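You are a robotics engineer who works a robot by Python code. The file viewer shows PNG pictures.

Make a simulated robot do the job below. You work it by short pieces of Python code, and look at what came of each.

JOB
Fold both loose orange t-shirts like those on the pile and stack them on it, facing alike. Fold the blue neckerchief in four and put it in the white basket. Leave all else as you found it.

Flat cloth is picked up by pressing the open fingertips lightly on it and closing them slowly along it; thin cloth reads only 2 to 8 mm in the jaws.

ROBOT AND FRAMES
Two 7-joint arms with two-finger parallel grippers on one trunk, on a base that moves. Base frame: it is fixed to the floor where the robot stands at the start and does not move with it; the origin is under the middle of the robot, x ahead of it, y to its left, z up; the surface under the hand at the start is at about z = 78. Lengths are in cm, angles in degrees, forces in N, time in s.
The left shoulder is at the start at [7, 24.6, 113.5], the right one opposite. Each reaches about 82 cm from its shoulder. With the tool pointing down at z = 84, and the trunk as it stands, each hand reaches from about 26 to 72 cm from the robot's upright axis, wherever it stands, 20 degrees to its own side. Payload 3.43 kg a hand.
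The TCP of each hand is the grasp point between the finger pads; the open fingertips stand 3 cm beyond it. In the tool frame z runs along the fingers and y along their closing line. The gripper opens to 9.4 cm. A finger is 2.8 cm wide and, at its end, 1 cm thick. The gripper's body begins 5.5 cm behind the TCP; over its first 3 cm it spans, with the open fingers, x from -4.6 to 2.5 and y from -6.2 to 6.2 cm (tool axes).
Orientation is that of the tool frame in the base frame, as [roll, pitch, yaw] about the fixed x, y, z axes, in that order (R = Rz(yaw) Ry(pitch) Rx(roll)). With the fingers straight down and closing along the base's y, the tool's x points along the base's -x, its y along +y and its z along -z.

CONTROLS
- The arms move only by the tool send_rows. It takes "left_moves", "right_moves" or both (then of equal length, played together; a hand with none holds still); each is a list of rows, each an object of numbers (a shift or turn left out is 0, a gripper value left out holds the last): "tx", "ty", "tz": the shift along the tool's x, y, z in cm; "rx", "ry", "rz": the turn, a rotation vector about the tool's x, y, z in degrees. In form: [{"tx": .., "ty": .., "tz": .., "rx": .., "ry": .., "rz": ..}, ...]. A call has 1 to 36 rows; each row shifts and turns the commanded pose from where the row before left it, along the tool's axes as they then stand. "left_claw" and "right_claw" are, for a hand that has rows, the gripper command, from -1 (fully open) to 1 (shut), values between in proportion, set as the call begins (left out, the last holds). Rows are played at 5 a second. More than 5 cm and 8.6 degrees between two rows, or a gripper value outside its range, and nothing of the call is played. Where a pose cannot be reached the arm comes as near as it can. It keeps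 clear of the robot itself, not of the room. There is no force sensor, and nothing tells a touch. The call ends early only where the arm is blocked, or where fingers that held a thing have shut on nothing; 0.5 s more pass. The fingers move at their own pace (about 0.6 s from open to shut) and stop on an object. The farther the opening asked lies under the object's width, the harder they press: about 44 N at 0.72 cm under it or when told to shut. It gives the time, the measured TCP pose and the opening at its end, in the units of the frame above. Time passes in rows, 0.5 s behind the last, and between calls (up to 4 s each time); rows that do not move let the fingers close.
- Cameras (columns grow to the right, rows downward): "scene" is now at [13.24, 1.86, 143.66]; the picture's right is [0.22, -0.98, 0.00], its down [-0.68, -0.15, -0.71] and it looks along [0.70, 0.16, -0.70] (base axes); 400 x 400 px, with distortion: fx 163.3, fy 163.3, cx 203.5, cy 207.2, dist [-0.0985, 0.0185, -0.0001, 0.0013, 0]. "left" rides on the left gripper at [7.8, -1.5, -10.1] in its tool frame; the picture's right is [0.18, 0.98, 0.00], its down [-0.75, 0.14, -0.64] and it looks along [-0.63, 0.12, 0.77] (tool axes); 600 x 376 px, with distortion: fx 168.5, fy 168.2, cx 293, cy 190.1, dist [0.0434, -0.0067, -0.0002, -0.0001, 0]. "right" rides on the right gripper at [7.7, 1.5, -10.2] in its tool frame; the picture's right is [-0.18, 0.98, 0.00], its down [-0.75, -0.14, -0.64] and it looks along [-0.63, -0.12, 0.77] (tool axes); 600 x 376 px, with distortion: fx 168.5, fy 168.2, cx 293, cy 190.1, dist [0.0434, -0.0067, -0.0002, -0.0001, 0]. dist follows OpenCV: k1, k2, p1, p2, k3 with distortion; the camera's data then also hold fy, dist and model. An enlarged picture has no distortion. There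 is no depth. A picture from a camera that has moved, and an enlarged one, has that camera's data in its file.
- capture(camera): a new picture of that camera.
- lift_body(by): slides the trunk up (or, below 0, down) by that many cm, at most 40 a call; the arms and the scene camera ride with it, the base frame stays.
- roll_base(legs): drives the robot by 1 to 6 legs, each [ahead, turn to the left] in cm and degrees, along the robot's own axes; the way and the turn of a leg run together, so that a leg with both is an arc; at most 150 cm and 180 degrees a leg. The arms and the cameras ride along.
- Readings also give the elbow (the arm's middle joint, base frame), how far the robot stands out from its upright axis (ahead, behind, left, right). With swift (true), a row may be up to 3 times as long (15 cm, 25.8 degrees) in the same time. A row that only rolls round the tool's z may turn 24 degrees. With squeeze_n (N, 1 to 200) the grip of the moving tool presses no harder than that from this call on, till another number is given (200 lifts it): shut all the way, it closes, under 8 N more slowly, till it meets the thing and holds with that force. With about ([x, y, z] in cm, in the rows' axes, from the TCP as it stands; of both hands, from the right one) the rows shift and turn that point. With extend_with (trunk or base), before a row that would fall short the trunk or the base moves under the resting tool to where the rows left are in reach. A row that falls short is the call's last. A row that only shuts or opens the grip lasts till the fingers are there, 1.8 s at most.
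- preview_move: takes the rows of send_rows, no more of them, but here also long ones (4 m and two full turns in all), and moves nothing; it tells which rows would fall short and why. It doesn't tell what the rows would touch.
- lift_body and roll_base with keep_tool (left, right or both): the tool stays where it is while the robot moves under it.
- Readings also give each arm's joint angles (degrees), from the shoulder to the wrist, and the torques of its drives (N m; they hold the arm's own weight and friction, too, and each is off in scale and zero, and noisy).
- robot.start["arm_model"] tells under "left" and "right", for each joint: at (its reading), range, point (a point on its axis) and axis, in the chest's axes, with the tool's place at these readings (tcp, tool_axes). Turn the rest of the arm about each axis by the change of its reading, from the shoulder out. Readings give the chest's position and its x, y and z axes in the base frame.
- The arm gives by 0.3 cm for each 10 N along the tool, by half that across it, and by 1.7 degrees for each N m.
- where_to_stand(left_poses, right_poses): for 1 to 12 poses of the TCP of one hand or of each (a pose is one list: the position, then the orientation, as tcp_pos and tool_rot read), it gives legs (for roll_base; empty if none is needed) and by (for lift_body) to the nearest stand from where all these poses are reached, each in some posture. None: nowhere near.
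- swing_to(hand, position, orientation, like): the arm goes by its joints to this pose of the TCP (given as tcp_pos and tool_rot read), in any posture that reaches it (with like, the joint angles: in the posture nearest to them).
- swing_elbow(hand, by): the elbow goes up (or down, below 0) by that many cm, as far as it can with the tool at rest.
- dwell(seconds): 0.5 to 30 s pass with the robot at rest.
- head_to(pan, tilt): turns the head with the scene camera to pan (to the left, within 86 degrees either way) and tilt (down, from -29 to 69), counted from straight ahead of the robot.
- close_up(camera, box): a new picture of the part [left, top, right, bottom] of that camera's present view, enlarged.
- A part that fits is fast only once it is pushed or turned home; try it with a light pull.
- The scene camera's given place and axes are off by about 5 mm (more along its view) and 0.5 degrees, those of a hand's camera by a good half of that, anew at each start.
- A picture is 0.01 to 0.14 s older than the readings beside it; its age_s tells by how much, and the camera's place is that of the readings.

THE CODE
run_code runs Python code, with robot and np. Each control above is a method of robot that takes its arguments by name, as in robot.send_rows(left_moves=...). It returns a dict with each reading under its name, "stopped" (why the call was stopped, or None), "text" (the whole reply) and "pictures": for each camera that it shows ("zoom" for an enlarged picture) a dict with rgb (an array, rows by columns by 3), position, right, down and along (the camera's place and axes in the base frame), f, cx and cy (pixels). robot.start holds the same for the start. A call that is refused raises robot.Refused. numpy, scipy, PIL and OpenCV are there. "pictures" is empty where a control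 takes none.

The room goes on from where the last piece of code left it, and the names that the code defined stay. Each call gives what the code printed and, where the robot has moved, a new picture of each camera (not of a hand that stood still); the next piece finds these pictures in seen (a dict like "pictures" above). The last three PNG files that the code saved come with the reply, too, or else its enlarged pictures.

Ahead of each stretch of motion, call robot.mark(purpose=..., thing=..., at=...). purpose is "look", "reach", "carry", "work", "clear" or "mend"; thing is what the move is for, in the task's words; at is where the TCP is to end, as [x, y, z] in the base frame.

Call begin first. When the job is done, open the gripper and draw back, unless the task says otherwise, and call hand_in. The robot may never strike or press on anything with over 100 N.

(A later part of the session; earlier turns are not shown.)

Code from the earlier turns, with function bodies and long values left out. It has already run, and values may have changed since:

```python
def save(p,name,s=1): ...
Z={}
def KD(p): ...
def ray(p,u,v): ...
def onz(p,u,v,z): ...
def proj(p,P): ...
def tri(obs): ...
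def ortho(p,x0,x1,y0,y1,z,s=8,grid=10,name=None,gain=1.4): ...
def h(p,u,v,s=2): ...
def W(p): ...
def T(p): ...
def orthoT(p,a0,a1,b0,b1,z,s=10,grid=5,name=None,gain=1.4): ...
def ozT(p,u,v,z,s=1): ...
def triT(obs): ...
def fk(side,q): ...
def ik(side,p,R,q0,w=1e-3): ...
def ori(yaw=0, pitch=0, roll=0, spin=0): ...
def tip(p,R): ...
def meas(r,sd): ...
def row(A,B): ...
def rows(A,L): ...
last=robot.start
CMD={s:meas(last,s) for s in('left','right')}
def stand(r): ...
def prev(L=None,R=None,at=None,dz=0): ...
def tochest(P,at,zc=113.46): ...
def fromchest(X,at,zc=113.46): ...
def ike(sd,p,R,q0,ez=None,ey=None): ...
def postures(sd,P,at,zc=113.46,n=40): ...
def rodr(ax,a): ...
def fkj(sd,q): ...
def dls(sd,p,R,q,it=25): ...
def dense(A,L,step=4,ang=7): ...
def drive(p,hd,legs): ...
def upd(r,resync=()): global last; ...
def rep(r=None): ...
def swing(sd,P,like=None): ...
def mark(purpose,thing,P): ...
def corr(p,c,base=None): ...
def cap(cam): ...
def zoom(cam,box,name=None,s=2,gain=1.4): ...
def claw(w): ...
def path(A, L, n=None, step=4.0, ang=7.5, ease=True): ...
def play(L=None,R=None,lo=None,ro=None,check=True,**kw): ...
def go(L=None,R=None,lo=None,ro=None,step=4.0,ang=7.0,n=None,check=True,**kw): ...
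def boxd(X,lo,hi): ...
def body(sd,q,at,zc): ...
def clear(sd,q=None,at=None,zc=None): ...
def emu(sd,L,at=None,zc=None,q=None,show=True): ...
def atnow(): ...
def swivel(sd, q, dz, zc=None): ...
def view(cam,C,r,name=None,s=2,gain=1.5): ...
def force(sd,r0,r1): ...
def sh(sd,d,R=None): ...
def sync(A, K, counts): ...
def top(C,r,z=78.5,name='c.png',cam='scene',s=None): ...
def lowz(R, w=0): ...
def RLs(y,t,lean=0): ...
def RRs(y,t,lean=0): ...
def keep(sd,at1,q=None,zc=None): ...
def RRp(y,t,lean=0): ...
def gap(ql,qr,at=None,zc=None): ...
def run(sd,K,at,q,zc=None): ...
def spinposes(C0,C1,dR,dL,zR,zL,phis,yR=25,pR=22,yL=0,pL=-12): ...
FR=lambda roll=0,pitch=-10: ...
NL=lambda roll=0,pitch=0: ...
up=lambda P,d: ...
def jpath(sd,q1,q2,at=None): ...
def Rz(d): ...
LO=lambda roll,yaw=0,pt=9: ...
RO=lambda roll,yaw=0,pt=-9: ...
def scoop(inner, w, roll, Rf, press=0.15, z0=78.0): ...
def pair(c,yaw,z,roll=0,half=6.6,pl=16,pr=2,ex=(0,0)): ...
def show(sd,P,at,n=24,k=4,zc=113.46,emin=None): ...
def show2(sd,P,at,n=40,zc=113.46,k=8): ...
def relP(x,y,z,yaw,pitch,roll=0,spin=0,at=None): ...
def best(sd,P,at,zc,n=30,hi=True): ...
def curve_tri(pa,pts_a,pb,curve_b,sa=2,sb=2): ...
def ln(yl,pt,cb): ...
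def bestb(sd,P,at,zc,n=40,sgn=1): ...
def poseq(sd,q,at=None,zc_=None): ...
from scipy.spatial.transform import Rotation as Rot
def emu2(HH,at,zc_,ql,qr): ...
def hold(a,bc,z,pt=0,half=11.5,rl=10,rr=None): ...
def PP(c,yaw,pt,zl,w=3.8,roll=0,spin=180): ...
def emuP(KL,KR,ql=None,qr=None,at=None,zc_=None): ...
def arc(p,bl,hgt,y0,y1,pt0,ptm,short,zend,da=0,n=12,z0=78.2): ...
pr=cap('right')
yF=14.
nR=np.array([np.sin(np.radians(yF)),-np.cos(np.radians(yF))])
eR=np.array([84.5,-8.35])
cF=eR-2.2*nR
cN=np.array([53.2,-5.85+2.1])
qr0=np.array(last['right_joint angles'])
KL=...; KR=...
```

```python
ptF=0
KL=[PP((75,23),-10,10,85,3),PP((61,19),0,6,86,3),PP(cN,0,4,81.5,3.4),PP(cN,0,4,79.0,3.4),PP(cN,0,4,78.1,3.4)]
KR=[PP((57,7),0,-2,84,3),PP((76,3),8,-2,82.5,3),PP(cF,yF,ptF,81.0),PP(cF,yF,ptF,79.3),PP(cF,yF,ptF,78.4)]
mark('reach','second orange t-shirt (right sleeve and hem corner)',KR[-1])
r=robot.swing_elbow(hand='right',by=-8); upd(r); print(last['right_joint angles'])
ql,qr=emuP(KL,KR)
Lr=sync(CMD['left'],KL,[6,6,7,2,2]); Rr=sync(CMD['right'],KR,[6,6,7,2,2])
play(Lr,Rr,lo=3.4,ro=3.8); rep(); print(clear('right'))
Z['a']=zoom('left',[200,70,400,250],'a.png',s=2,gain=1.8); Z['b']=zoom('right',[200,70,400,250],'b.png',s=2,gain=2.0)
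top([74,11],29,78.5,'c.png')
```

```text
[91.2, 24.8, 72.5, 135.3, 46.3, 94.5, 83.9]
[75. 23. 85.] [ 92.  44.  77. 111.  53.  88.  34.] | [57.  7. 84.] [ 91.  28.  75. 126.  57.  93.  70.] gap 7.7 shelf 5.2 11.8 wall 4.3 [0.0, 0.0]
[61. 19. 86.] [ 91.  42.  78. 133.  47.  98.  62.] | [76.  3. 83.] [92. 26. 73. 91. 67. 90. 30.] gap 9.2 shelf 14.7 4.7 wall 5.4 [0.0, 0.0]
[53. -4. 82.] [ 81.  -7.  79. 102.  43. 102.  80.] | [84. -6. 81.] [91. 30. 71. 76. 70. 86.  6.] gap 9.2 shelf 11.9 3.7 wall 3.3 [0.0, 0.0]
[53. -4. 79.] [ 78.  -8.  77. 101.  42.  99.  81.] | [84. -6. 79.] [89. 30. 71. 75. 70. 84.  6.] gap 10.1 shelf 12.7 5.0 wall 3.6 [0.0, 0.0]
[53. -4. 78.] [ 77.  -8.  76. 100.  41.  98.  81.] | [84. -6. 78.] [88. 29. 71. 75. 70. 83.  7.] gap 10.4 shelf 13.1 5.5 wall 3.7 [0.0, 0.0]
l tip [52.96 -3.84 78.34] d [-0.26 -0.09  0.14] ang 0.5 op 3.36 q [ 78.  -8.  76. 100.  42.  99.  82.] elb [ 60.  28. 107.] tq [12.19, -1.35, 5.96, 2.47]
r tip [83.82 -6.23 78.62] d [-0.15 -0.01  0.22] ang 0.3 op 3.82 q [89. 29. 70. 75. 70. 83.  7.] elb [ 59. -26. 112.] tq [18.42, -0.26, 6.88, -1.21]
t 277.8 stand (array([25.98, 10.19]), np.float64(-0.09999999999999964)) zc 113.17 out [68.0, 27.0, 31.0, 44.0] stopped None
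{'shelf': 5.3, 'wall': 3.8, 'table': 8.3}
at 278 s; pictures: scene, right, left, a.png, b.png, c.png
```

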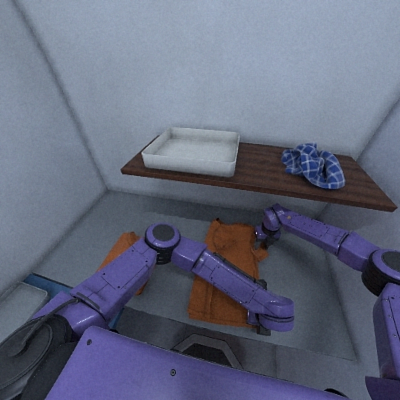

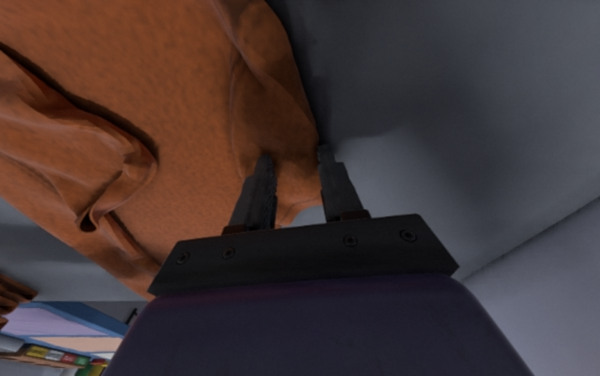

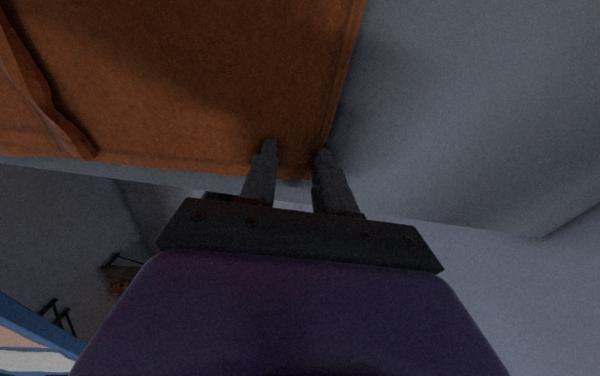

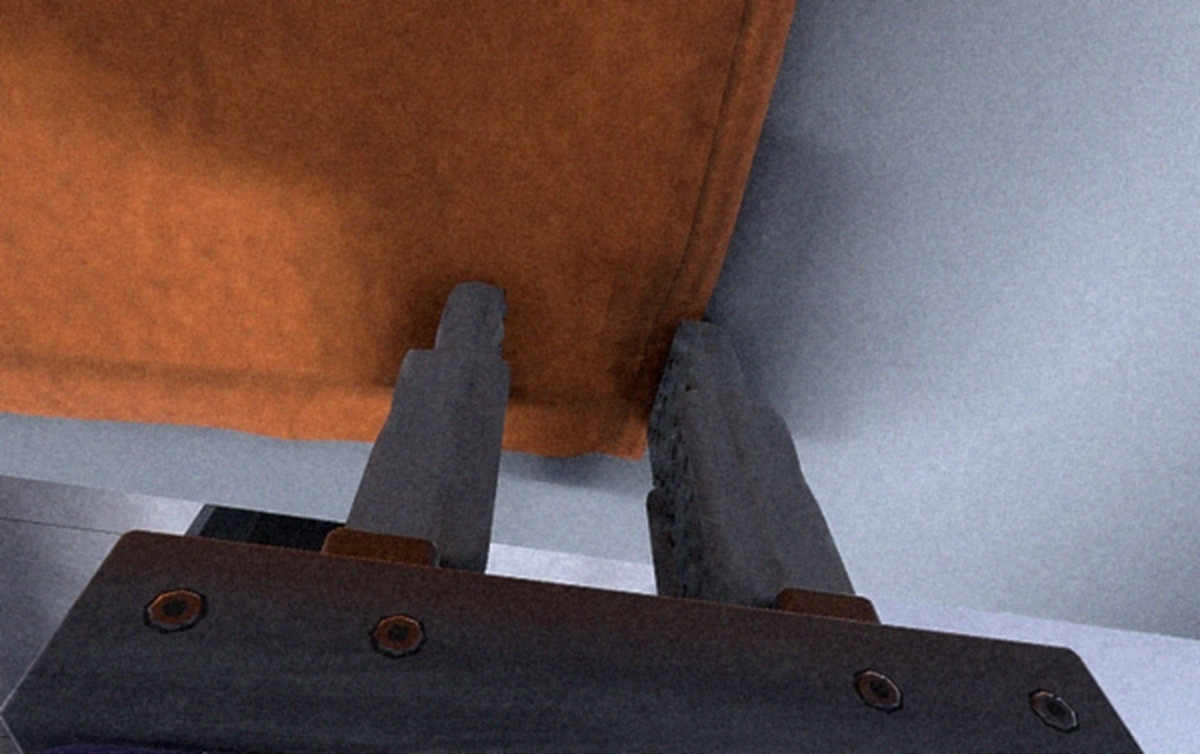

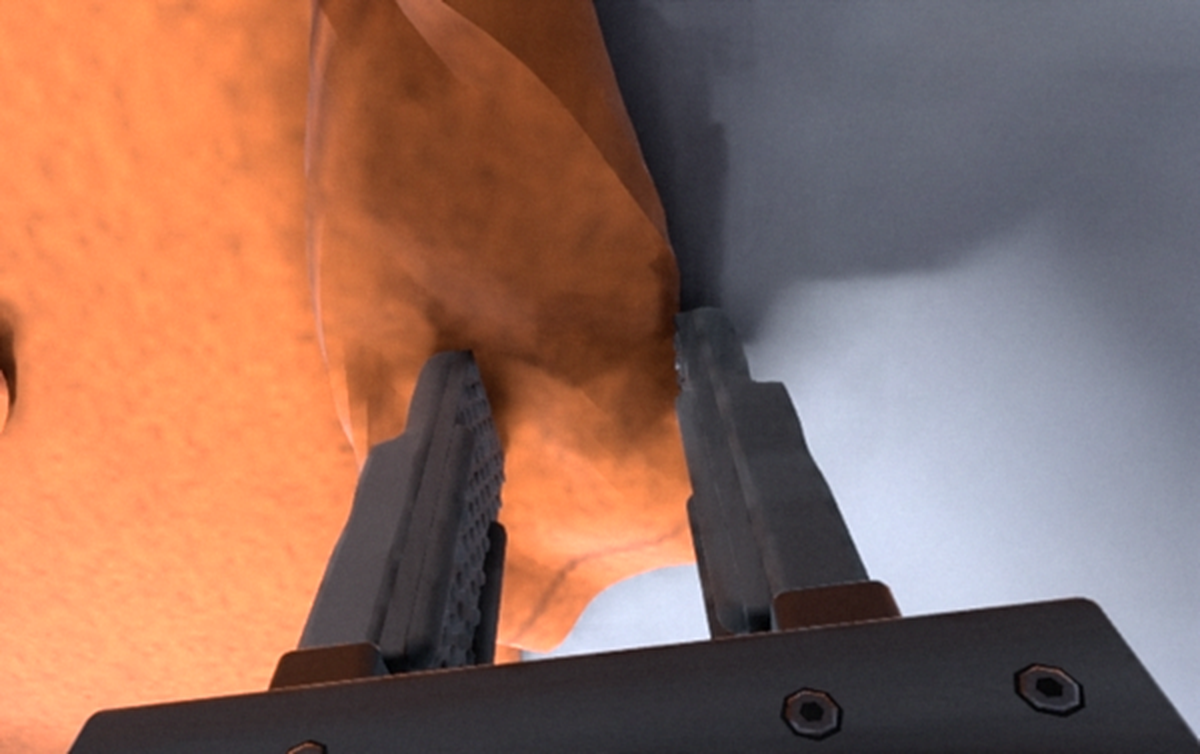

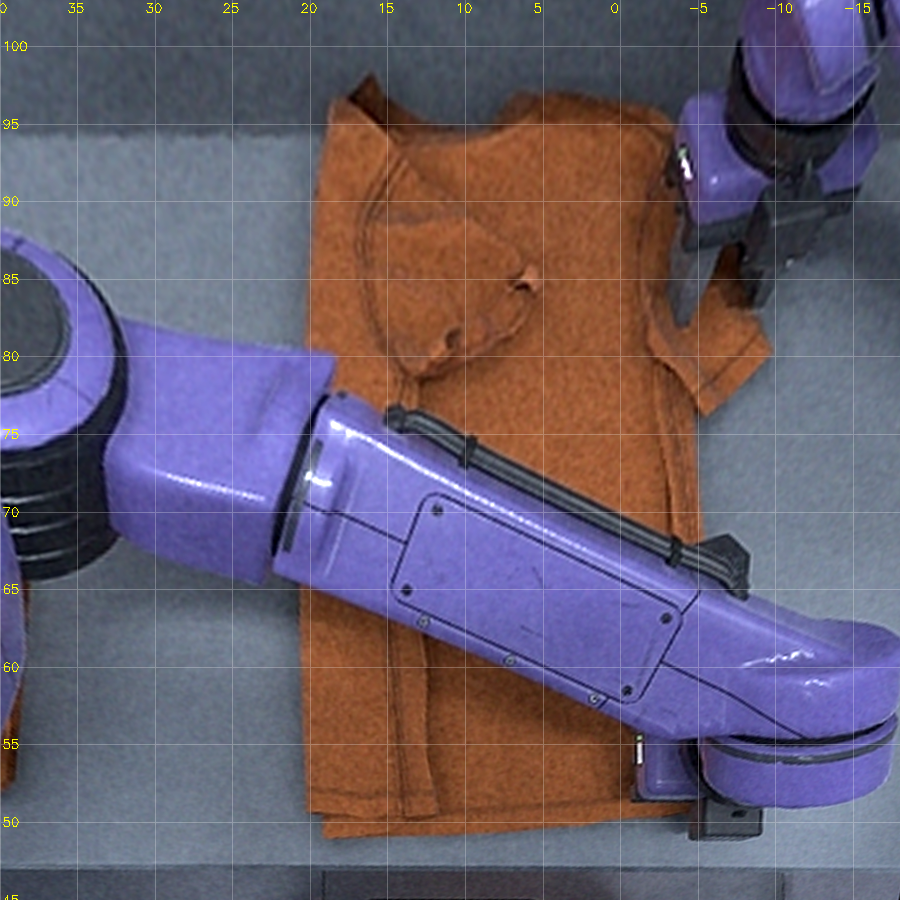

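```python
nN=np.array([0,-1.])
mark('reach','second orange t-shirt (pinch sleeve and hem corner)',PP(cF-1.4*nR,yF,ptF,78.3))
go([PP(cN-0.4*nN,0,4,78.05)],[PP(cF-0.5*nR,yF,ptF,78.2,2.6,roll=4)],lo=2.4,ro=2.6,n=2,squeeze_n=20)
go([PP(cN-1.2*nN,0,4,78.05)],[PP(cF-1.3*nR,yF,ptF,78.3,0.6,roll=4)],lo=0,ro=0,n=4,squeeze_n=20); rep()
Z['a']=zoom('left',[200,70,400,250],'a.png',s=2,gain=1.8); Z['b']=zoom('right',[200,70,400,250],'b.png',s=2,gain=2.0)
```

```text
l tip [53.01 -2.7  78.36] d [-0.18 -0.14  0.21] ang 0.3 op 0.25 q [ 78.  -5.  76. 103.  42.  98.  82.] elb [ 61.  29. 107.] tq [12.62, -0.03, 5.7, 3.15]
r tip [83.48 -4.92 78.63] d [-0.17  0.03  0.26] ang 0.1 op 0.42 q [88. 30. 72. 75. 73. 82.  6.] elb [ 59. -27. 111.] tq [18.26, 0.21, 6.5, -1.12]
t 280.0 stand (array([25.98, 10.19]), np.float64(-0.09999999999999964)) zc 113.16 out [68.0, 27.0, 31.0, 44.0] stopped None
at 280 s; pictures: scene, right, left, a.png, b.png
```

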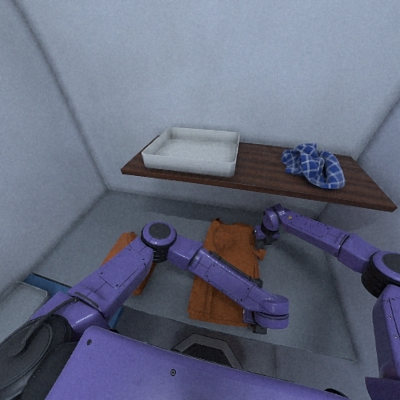

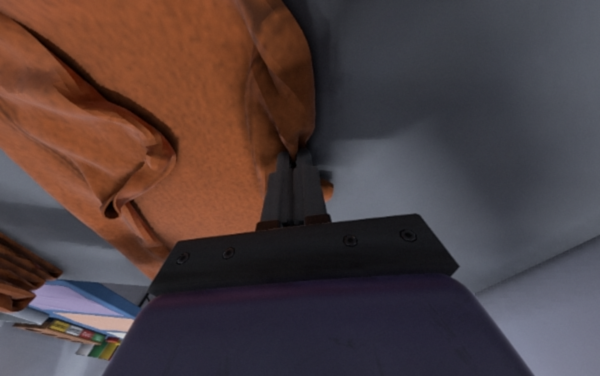

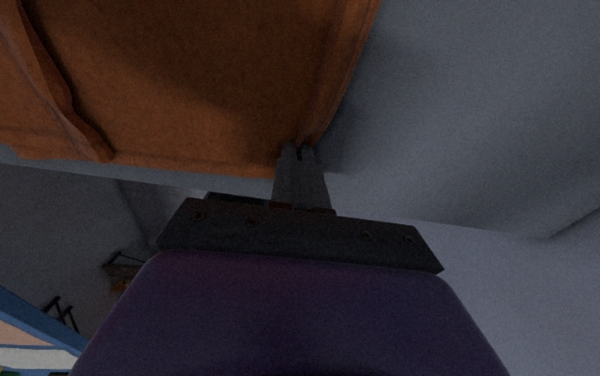

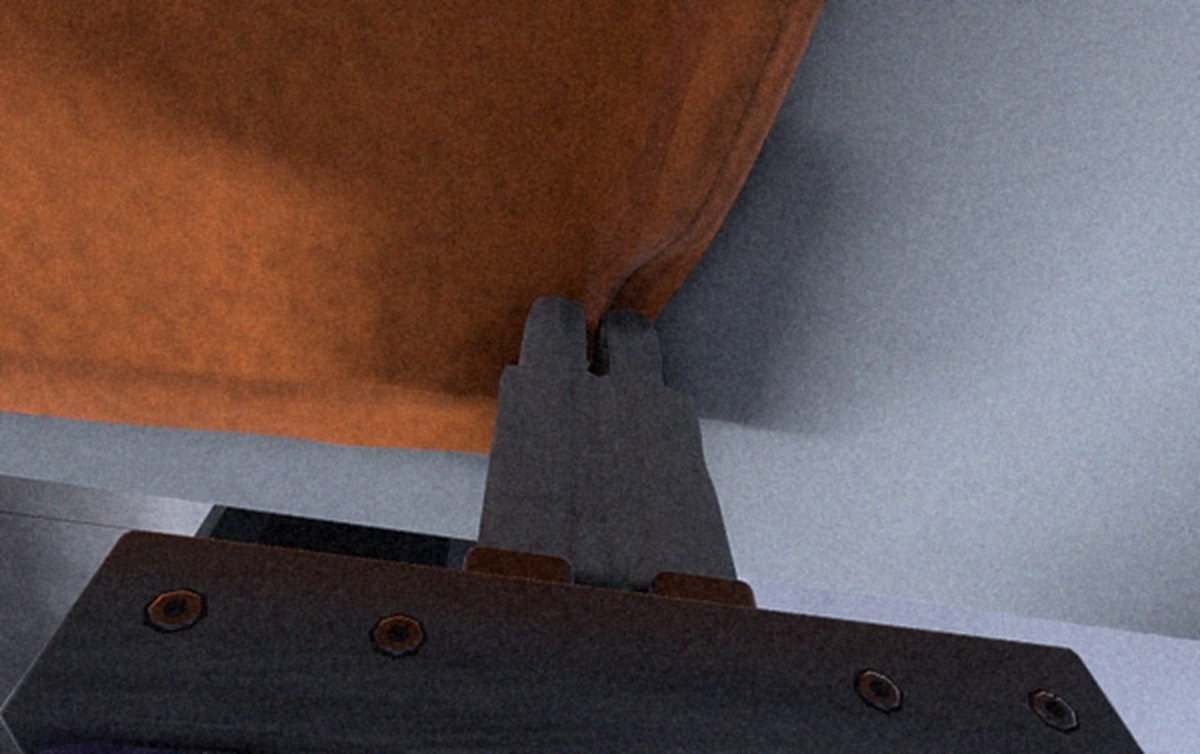

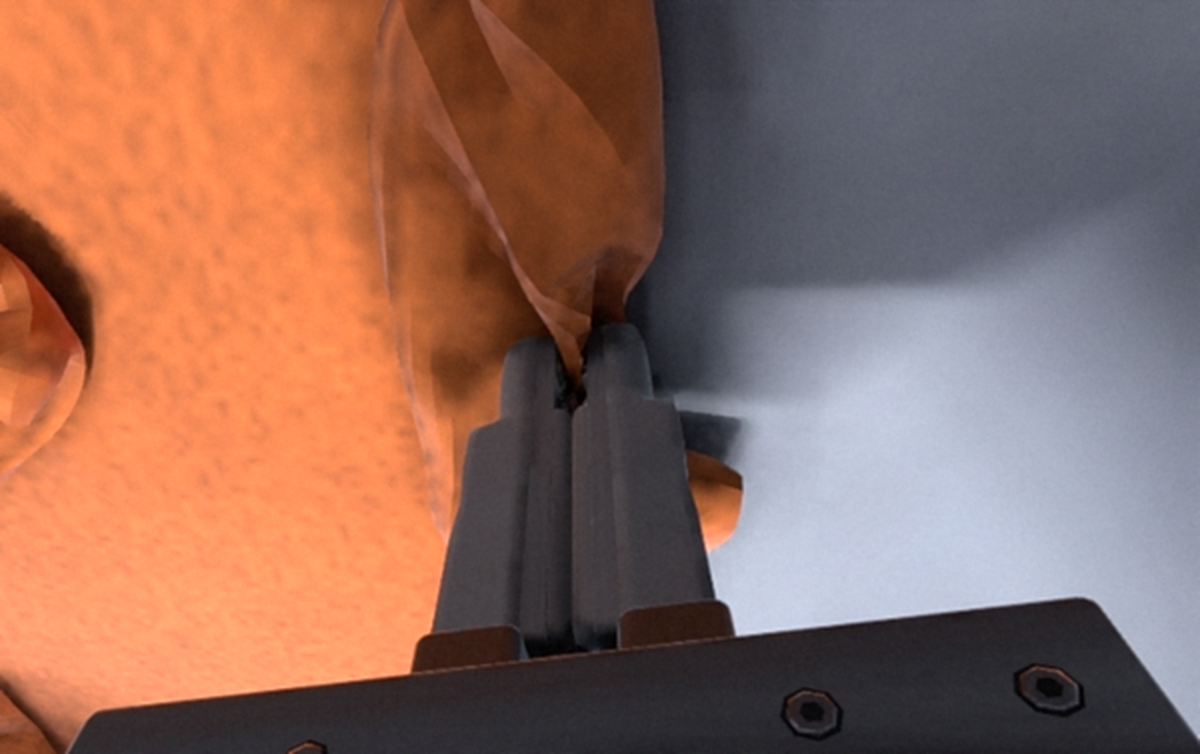

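```python
pF=cF-1.3*nR; pN=cN-1.2*nN; bl=0.2
Lr=arc(pN,bl,2.3,0,0,4,4,-0.3,79.4,da=-0.3,n=10); Rr=arc(pF,bl,4.6,yF,-20,0,10,-1.4,79.9,n=10,z0=78.5)
Rr=[(p,R@Rot.from_euler('y',0,degrees=True).as_matrix()) for p,R in Rr]
emuP(Lr[1::2],Rr[1::2])
mark('work','second orange t-shirt (fold right side)',Rr[-1])
play(Lr,Rr); rep()
top([74,11],29,78.5,'c.png')
Z['a']=zoom('left',[130,0,470,230],'a.png',s=2,gain=1.8); Z['b']=zoom('right',[130,0,470,230],'b.png',s=2,gain=2.0)
```

```text
[53. -2. 80.] [ 80.  -4.  77. 105.  43. 100.  81.] | [84. -4. 82.] [92. 32. 72. 84. 66. 81. 20.] gap 11.5 shelf 12.0 4.0 wall 2.7 [0.0, 0.0]
[53. -1. 81.] [ 81.  -1.  78. 109.  43. 101.  82.] | [84. -1. 84.] [94. 29. 73. 86. 62. 82. 34.] gap 11.8 shelf 11.4 3.1 wall 3.8 [0.0, 0.0]
[53.  1. 81.] [ 82.   2.  78. 113.  43. 101.  82.] | [84.  3. 84.] [93. 23. 74. 83. 61. 85. 44.] gap 12.0 shelf 11.1 2.8 wall 7.0 [0.0, 0.0]
[53.  3. 81.] [ 81.   5.  77. 115.  42. 100.  83.] | [84.  6. 82.] [90. 16. 75. 74. 63. 88. 48.] gap 11.6 shelf 11.2 3.3 wall 10.5 [0.0, 0.0]
[53.  3. 79.] [ 81.   5.  76. 116.  41.  99.  83.] | [84.  7. 80.] [86. 11. 76. 64. 67. 89. 47.] gap 10.9 shelf 11.5 4.8 wall 12.8 [0.0, 0.0]
l tip [52.73  3.22 79.54] d [-0.19 -0.03  0.04] ang 0.3 op 0.25 q [ 81.   6.  76. 116.  40.  99.  84.] elb [ 62.  35. 108.] tq [14.12, -0.06, 6.77, 2.94]
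r tip [83.54  6.75 80.08] d [-0.11 -0.01  0.18] ang 0.1 op 0.44 q [86. 11. 76. 64. 67. 89. 47.] elb [ 62. -17. 111.] tq [19.17, 0.01, 6.35, -1.32]
t 283.3 stand (array([25.98, 10.19]), np.float64(-0.09999999999999964)) zc 113.16 out [67.0, 27.0, 32.0, 35.0] stopped None
at 283 s; pictures: scene, right, left, c.png, a.png, b.png
```

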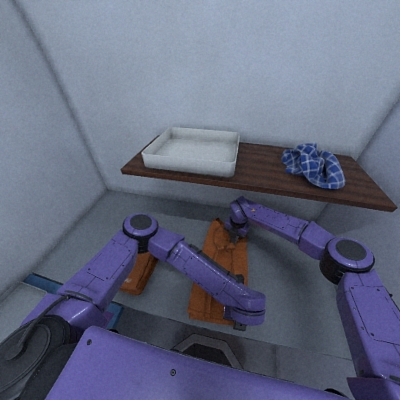

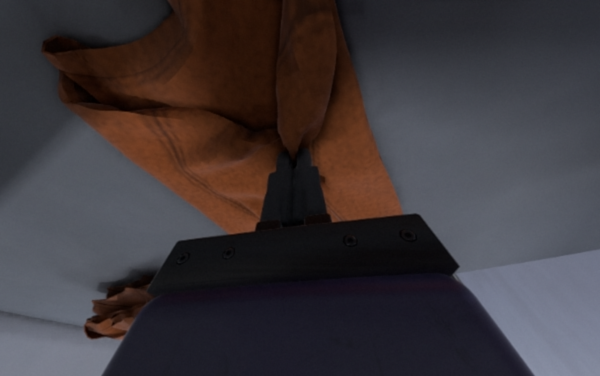

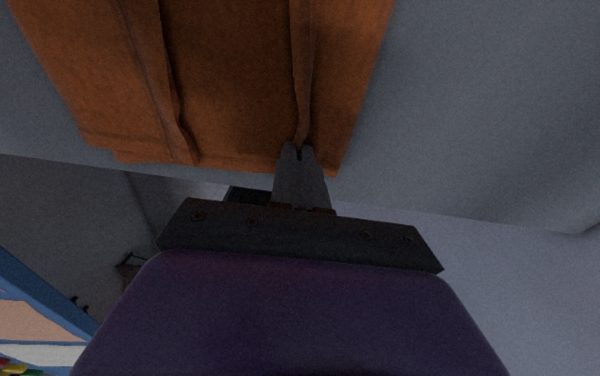

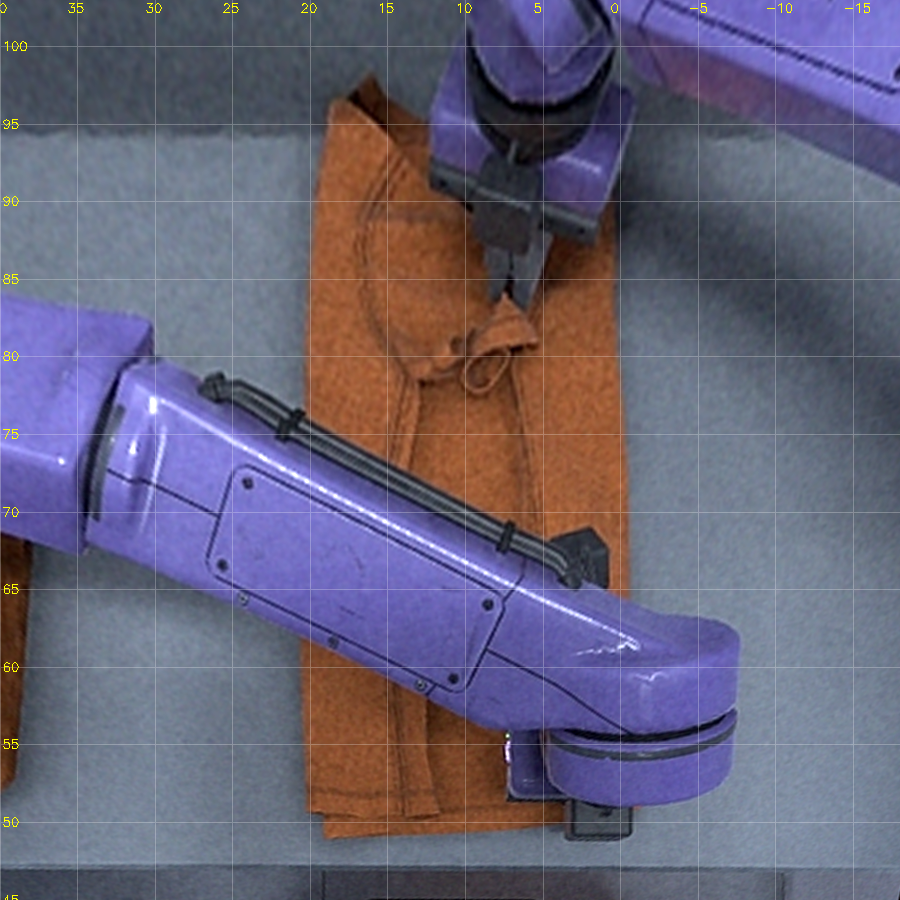

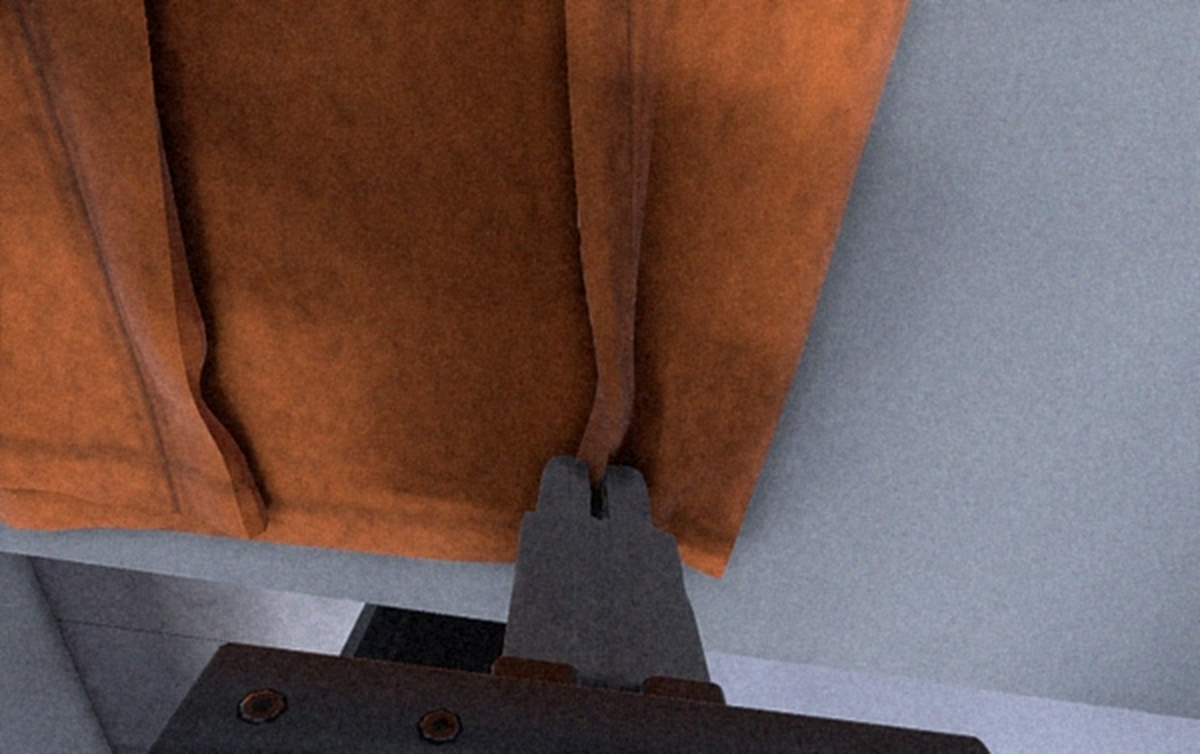

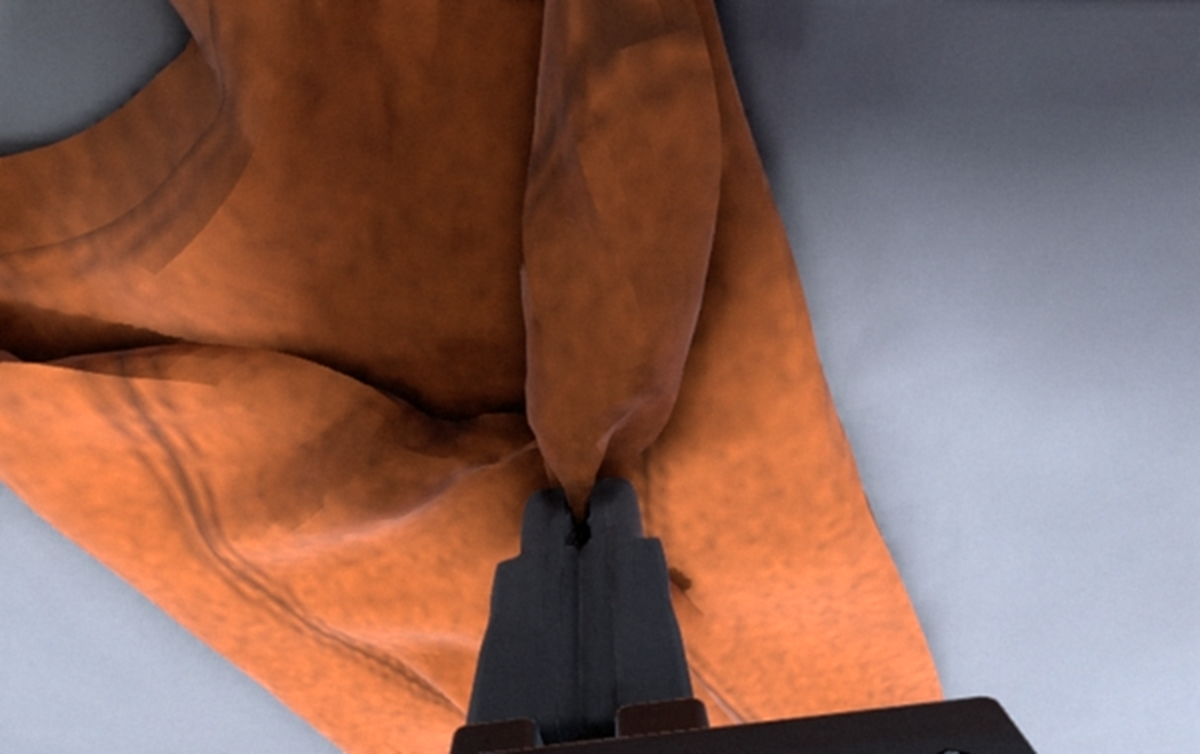

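```python
for uv in [(720,575),(800,360),(905,5),(255,535)]: print(uv,ozT(Z['a'],*uv,78.5,2))
for uv in [(715,5),(800,290),(940,690)]: print(uv,ozT(Z['b'],*uv,78.6,2))
```

```text
(720, 575) [50.76 -1.38 78.5 ]
(800, 360) [56.97 -1.3  78.5 ]
(905, 5) [62.96 -0.74 78.5 ]
(255, 535) [49.73 12.31 78.5 ]
(715, 5) [90.89 -0.1  78.6 ]
(800, 290) [85.94 -0.12 78.6 ]
(940, 690) [70.91 -0.8  78.6 ]
at 283 s; pictures: none, as the robot has not moved
```

```python
eF=np.array(Rr[-1][0]+3*Rr[-1][1][:,2])[:2]+[0,1.1]; eN=np.array(Lr[-1][0]+3*Lr[-1][1][:,2])[:2]+[0,2.9]
mark('work','second orange t-shirt (fold right side)',PP(eF,-20,2,79.9))
go([PP(eN,0,4,79.3,0.4)],[PP(eF,-20,2,79.9,0.4)],n=3)
dF=np.array([0.2,0.98]); dN=np.array([0,1.])
KL=[PP(eN+0.8*dN,0,4,79.3,3),PP(eN+5.8*dN,0,4,79.3,3),PP(eN+5*dN+[1.5,0],0,4,82.5,3)]
KR=[PP(eF+0.8*dF,-20,2,79.9,3),PP(eF+6*dF,-16,4,80.0,3),PP(eF+5*dF+[1.5,0],-8,14,83,3)]
emuP(KL,KR)
mark('clear','second orange t-shirt (right side)',KR[2])
Lr=sync(CMD['left'],KL,[2,3,2]); Rr=sync(CMD['right'],KR,[2,3,2])
play(Lr,Rr,lo=3,ro=3); rep()
top([74,11],29,78.5,'c.png')
Z['a']=zoom('left',[80,0,520,250],'a.png',s=2,gain=1.8); Z['b']=zoom('right',[80,0,520,250],'b.png',s=2,gain=2.0)
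```

```text
[53.  7. 79.] [ 81.  13.  74. 123.  40.  98.  84.] | [84.  9. 80.] [86.  8. 75. 63. 66. 88. 49.] gap 12.7 shelf 11.4 4.9 wall 14.3 [0.0, 0.0]
[53. 12. 79.] [ 83.  23.  72. 131.  38.  96.  83.] | [85. 14. 80.] [85. -3. 75. 50. 66. 88. 44.] gap 12.3 shelf 12.1 5.1 wall 15.5 [0.0, 0.0]
[54. 11. 83.] [ 86.  23.  76. 130.  44.  98.  79.] | [86. 13. 83.] [91.  3. 73. 64. 60. 84. 48.] gap 10.5 shelf 11.3 3.2 wall 15.5 [0.0, 0.0]
l tip [54.29 11.1  82.66] d [-0.13 -0.05  0.06] ang 0.3 op 3.06 q [ 86.  23.  76. 130.  43.  98.  80.] elb [ 61.  43. 111.] tq [13.4, 0.11, 6.09, 2.99]
r tip [85.99 12.81 83.43] d [-0.18  0.07  0.09] ang 0.4 op 3.02 q [91.  2. 73. 64. 60. 84. 48.] elb [ 62. -13. 113.] tq [18.93, -0.52, 6.43, -2.2]
t 286.2 stand (array([25.98, 10.19]), np.float64(-0.09999999999999964)) zc 113.16 out [66.0, 27.0, 40.0, 31.0] stopped None
at 286 s; pictures: scene, right, left, c.png, a.png, b.png
```

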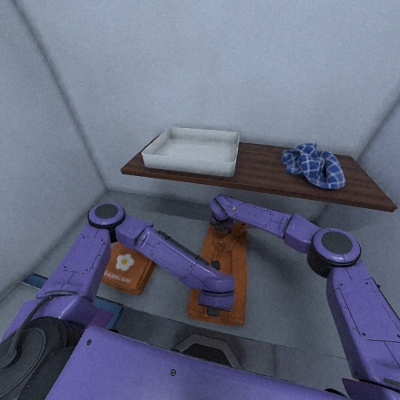

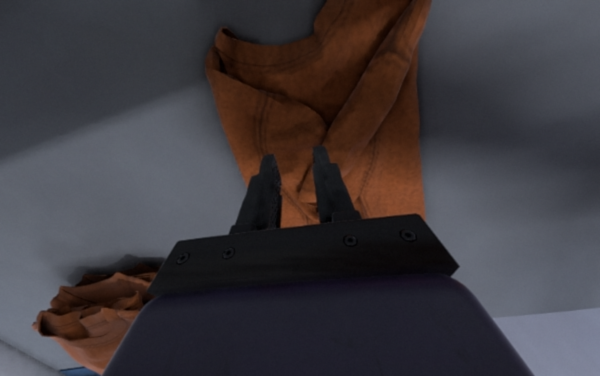

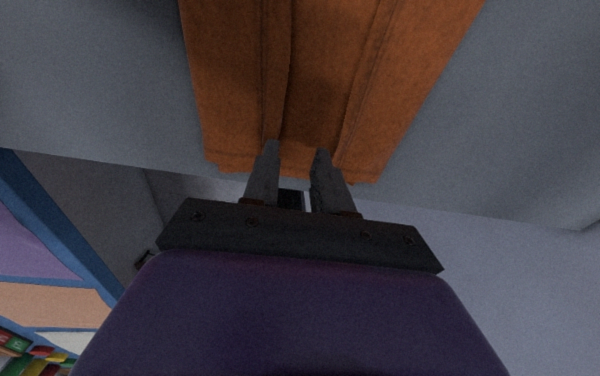

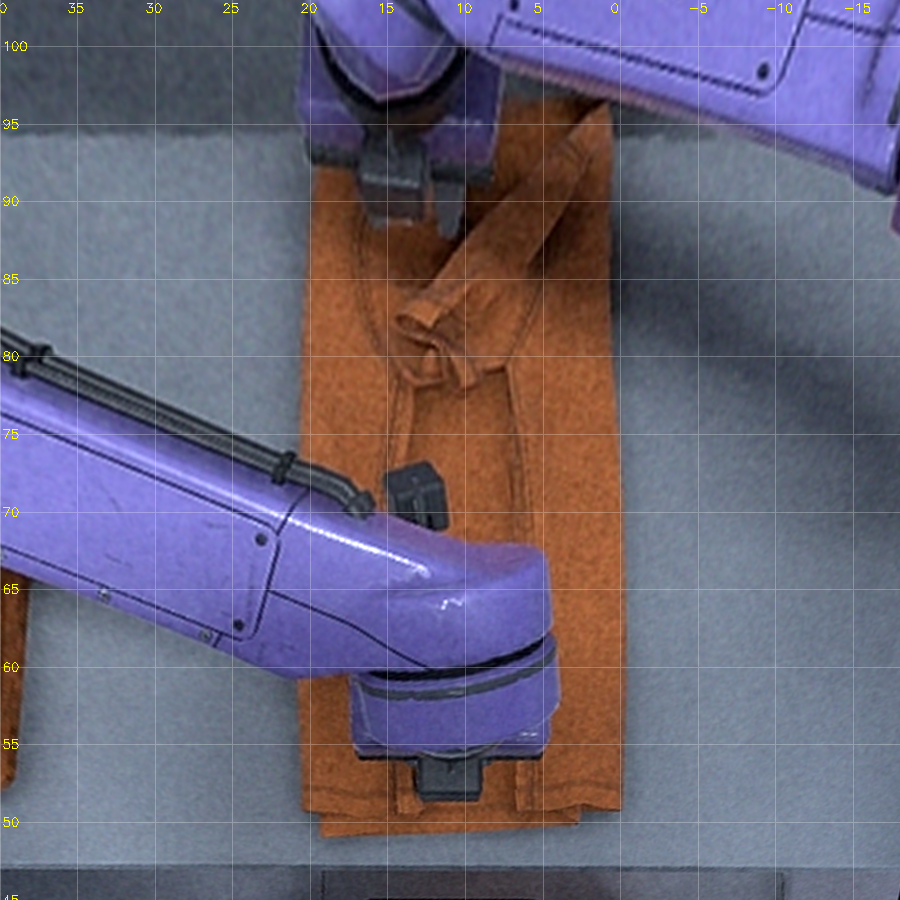

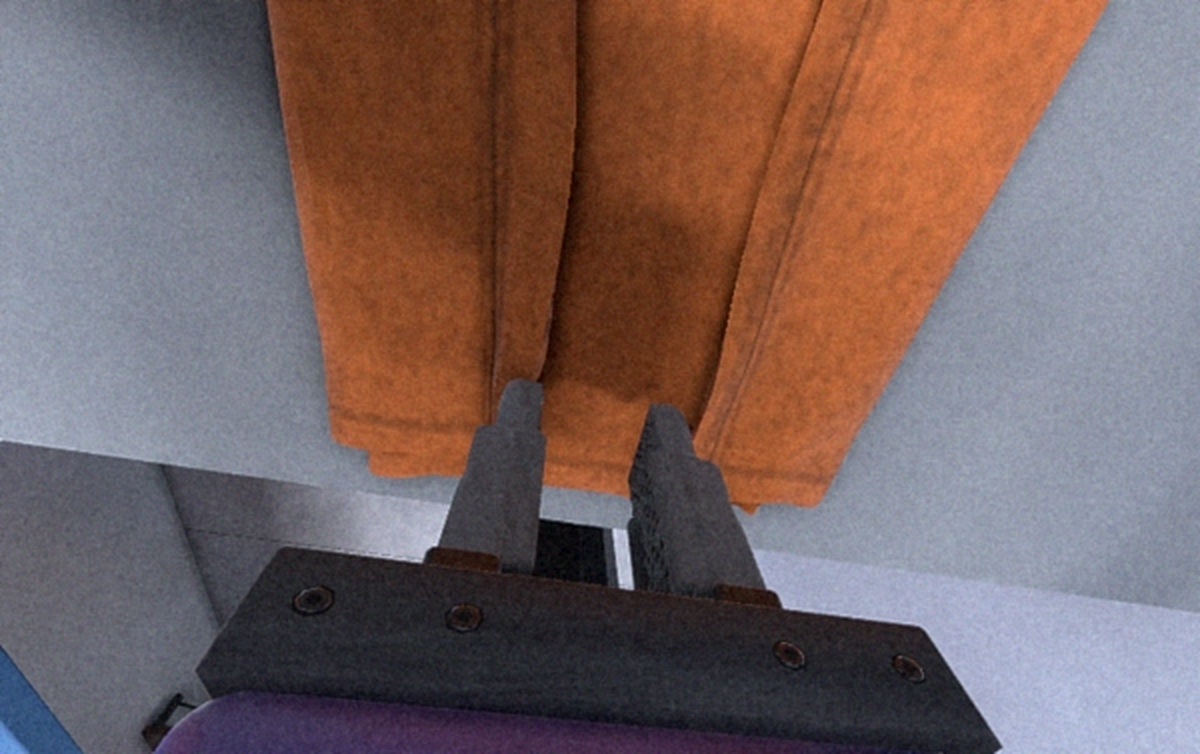

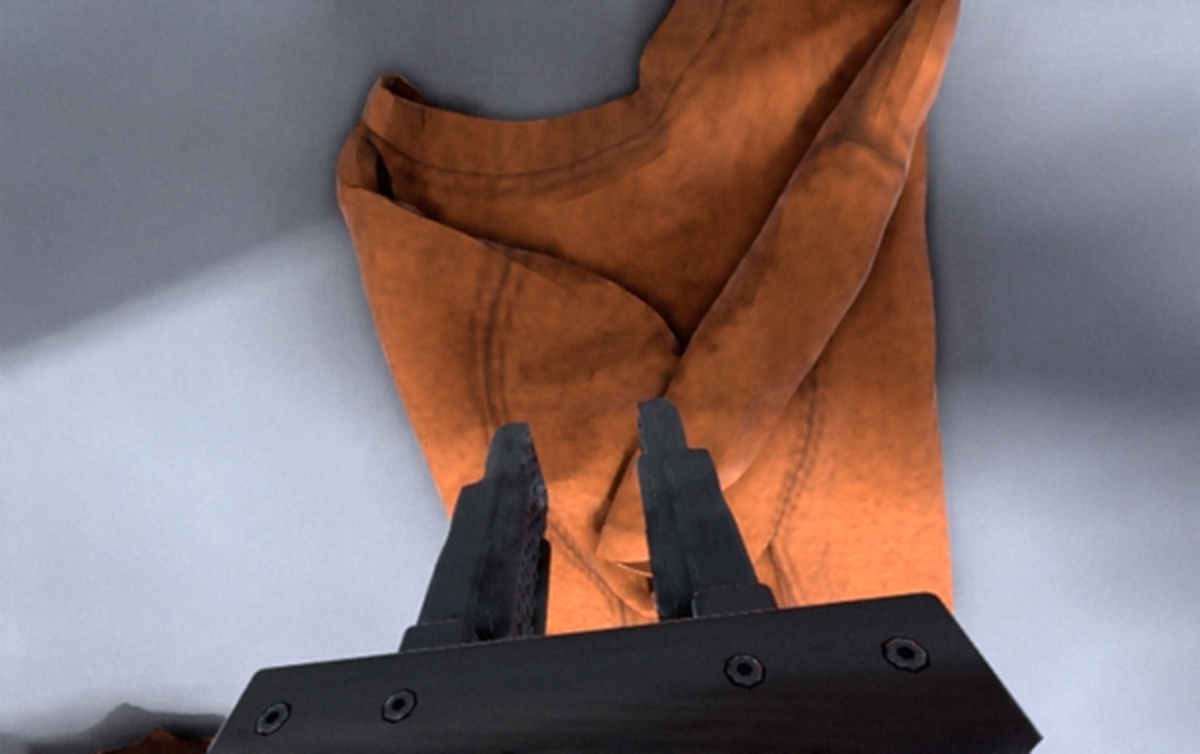

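```python
def spin2(phi,zR=78.36,zL=78.33,dR=12.3,dL=-17.0):
    Ca=np.interp(phi,[0,22,45,60,75,90],[73.3,73.2,71.3,68,63.8,59.7]); Cb=np.interp(phi,[0,30,65,90],[10.2,10.0,9.2,10.0])
    u=np.array([np.cos(np.radians(phi)),-np.sin(np.radians(phi))]); C=np.array([Ca,Cb])
    return PP(C+dL*u,-phi,np.interp(phi,[0,90],[4,-4]),zL,9.4),PP(C+dR*u,-phi,np.interp(phi,[0,90],[6,16]),zR,9.4)
S=[spin2(p) for p in [0,15,30,45,60,75,90]]
ql,qr=emuP([s[0] for s in S],[s[1] for s in S])
```

```text
[56. 10. 78.] [ 82.  20.  73. 123.  41.  94.  78.] | [86. 10. 79.] [85.  4. 73. 58. 66. 82. 31.] gap 11.0 shelf 11.9 5.8 wall 15.5 [0.0, 0.0]
[57. 14. 78.] [ 86.  30.  69. 128.  44.  88.  61.] | [85.  7. 79.] [86. 10. 73. 66. 62. 83. 49.] gap 12.6 shelf 12.7 5.8 wall 13.0 [0.0, 0.0]
[58. 18. 78.] [ 90.  37.  65. 130.  48.  84.  42.] | [83.  4. 79.] [87. 17. 72. 76. 58. 85. 68.] gap 11.8 shelf 14.1 6.3 wall 9.9 [0.0, 0.0]
[59. 22. 78.] [ 94.  42.  61. 130.  52.  81.  22.] | [80.  1. 79.] [89. 23. 71. 87. 53. 88. 87.] gap 11.1 shelf 15.4 7.4 wall 6.9 [0.0, 0.0]
[60. 24. 78.] [ 98.  45.  57. 131.  54.  79.   4.] | [74. -1. 79.] [ 90.  29.  69. 101.  48.  94. 107.] gap 10.3 shelf 15.9 9.7 wall 3.9 [0.0, 0.0]
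[59. 26. 78.] [102.  47.  53. 132.  55.  78. -12.] | [67. -2. 79.] [ 89.  33.  69. 114.  43. 101. 128.] gap 9.6 shelf 16.3 12.5 wall 2.2 [0.0, 0.0]
[60. 27. 78.] [105.  47.  50. 132.  55.  77. -26.] | [60. -2. 79.] [ 86.  33.  69. 123.  40. 108. 148.] gap 8.8 shelf 16.2 13.5 wall 1.9 [0.0, 0.0]
at 286 s; pictures: none, as the robot has not moved
```

```python
S1=[spin2(p) for p in [0,15,30,45,57]]
ql,qr=emuP([s[0] for s in S1],[s[1] for s in S1])
for dz in [12,18]:
    q2=swivel('right',qr,dz); q2=q2[0] if isinstance(q2,tuple) else q2
    print(dz,np.round(q2),clear('right',q2))
    S2=[spin2(p) for p in [75,90]]
    a_,b_=emuP([s[0] for s in S2],[s[1] for s in S2],ql,q2)
    # next: lift, base -12, go to collar end
    at2=[25.98,10.19,-12.]
    KL=[PP((55,10),-40,0,86),PP((52.5,-10.5),0,0,78.1,5.4,roll=6)]
    KR=[PP((66,-6),-45,5,86),PP((67,-10.5),0,-4,78.1,5.4,roll=6)]
    emuP(KL,KR,a_,b_,at=at2)
    print()
```

```text
[56. 10. 78.] [ 82.  20.  73. 123.  41.  94.  78.] | [86. 10. 79.] [85.  4. 73. 58. 66. 82. 31.] gap 11.0 shelf 11.9 5.8 wall 15.5 [0.0, 0.0]
[57. 14. 78.] [ 86.  30.  69. 128.  44.  88.  61.] | [85.  7. 79.] [86. 10. 73. 66. 62. 83. 49.] gap 12.6 shelf 12.7 5.8 wall 13.0 [0.0, 0.0]
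[58. 18. 78.] [ 90.  37.  65. 130.  48.  84.  42.] | [83.  4. 79.] [87. 17. 72. 76. 58. 85. 68.] gap 11.8 shelf 14.1 6.3 wall 9.9 [0.0, 0.0]
[59. 22. 78.] [ 94.  42.  61. 130.  52.  81.  22.] | [80.  1. 79.] [89. 23. 71. 87. 53. 88. 87.] gap 11.1 shelf 15.4 7.4 wall 6.9 [0.0, 0.0]
[59. 24. 78.] [ 97.  45.  58. 131.  54.  79.   8.] | [75. -1. 79.] [ 90.  28.  70.  98.  49.  93. 103.] gap 10.5 shelf 15.9 9.2 wall 4.4 [0.0, 0.0]
12 [116.   9.  37.  98.  90.  58. 115.] {'shelf': 6.3, 'wall': 12.8, 'table': 7.9}
[59. 26. 78.] [102.  47.  53. 132.  55.  78. -12.] | [67. -2. 79.] [121.   9.  36. 114.  86.  59. 144.] gap 9.6 shelf 16.3 10.2 wall 12.8 [0.0, 0.0]
[60. 27. 78.] [105.  47.  50. 132.  55.  77. -26.] | [60. -2. 79.] [122.   7.  38. 123.  85.  61. 168.] gap 8.8 shelf 16.2 13.1 wall 13.6 [0.0, 0.0]
[55. 10. 86.] [ 97.  34.  74. 136.  58.  92.  47.] | [66. -6. 86.] [127.  17.  45. 115.  94.  60.  94.] gap 2.8 shelf 5.7 9.6 wall 3.4 [0.0, 0.0]
[ 52. -10.  78.] [ 81. -13.  76.  87.  53. 100.  82.] | [ 67. -10.  79.] [112.  27.  42. 105.  98.  56.  32.] gap 0.8 shelf 10.4 11.7 wall -1.7 [0.0, 0.0]

18 [128. -16.  17.  98. 139.  35.  99.] {'shelf': 6.8, 'wall': 15.5, 'table': 7.9}
[59. 26. 78.] [102.  47.  53. 132.  55.  78. -12.] | [67. -2. 79.] [136. -19.  20. 114. 136.  31. 128.] gap 9.6 shelf 16.3 11.8 wall 15.5 [0.0, 0.0]
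[60. 27. 78.] [105.  47.  50. 132.  55.  77. -26.] | [60. -2. 79.] [139. -19.  27. 123. 130.  32. 154.] gap 8.8 shelf 16.2 15.8 wall 15.5 [0.0, 0.0]
[55. 10. 86.] [ 97.  34.  74. 136.  58.  92.  47.] | [66. -6. 86.] [138.   4.  34. 115. 117.  45.  89.] gap 2.8 shelf 5.7 9.6 wall 9.7 [0.0, 0.0]
[ 52. -10.  78.] [ 81. -13.  76.  87.  53. 100.  82.] | [ 67. -10.  79.] [118.  20.  34. 105. 111.  48.  29.] gap 0.8 shelf 10.4 11.1 wall 1.3 [0.0, 0.0]
at 286 s; pictures: none, as the robot has not moved
```

```python
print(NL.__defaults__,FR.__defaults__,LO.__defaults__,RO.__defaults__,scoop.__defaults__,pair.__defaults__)
print(np.round(NL(6),2)); print(np.round(FR(6),2)); print(np.round(LO(-8.5),2)); print(np.round(RO(-8.5),2))
for fn in (scoop,pair):
    import dis; 
    print(fn.__name__); print([ (i.opname,i.argrepr) for i in dis.get_instructions(fn) if i.opname not in ('RESUME','PUSH_NULL','CACHE')][:120])
```

```text
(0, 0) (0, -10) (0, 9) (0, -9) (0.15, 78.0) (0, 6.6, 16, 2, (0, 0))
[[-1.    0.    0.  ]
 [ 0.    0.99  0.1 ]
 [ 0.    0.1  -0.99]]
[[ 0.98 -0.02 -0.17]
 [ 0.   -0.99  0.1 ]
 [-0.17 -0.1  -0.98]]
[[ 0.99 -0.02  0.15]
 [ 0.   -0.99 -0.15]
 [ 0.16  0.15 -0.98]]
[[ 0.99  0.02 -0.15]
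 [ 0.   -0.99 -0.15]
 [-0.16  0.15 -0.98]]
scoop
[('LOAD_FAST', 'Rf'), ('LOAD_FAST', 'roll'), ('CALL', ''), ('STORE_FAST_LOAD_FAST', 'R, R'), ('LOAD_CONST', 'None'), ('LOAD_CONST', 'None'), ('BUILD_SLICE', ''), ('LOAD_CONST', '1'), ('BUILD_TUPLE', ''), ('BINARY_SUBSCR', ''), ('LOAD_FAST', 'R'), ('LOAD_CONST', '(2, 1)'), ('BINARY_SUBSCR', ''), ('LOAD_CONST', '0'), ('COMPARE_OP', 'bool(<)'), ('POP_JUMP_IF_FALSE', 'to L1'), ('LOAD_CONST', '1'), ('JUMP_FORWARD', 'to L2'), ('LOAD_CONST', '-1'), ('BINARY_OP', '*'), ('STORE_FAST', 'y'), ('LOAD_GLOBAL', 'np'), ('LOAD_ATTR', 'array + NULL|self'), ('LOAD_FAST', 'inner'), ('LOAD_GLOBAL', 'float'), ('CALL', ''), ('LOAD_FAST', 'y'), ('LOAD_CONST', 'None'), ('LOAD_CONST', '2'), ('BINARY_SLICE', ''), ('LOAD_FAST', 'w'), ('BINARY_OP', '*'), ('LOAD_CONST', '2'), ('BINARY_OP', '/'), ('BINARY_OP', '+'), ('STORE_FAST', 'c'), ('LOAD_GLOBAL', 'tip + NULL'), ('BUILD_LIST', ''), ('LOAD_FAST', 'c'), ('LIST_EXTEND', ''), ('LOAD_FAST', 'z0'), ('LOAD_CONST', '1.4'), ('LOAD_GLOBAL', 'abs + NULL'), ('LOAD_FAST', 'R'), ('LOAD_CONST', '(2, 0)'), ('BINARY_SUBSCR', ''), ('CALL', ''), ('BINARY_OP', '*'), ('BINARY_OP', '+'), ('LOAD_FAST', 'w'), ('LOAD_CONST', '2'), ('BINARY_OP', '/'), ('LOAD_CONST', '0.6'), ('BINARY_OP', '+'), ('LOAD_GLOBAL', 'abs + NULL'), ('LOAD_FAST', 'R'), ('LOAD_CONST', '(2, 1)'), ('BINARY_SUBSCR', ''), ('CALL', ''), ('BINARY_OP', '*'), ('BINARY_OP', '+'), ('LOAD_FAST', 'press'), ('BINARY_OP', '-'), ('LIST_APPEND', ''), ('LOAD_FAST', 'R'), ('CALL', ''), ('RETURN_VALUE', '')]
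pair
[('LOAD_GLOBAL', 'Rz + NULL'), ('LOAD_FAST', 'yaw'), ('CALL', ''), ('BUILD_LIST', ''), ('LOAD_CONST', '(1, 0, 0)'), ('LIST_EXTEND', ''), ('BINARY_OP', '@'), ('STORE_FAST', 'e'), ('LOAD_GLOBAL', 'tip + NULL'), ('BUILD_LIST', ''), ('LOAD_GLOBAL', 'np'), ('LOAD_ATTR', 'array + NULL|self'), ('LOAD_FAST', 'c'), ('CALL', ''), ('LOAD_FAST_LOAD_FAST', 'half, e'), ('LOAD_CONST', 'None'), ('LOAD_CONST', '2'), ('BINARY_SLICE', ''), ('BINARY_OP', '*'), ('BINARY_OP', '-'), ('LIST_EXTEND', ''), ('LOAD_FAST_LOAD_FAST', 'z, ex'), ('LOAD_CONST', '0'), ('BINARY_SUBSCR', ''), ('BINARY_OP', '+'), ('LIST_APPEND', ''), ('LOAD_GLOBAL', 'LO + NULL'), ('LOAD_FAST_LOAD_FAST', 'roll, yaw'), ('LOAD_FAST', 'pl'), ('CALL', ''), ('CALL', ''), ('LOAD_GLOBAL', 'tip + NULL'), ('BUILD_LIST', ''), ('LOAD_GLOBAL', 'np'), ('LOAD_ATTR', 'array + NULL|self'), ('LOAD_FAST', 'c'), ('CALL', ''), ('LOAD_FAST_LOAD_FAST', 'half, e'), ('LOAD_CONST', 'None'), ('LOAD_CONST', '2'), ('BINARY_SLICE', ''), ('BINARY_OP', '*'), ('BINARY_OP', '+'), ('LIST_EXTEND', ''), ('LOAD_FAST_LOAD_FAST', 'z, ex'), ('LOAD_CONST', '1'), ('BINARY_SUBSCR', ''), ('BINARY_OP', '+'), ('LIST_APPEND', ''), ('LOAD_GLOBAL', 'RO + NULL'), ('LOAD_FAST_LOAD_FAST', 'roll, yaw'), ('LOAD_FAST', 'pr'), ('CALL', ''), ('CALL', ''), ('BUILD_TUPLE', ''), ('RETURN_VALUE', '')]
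at 286 s; pictures: none, as the robot has not moved
```

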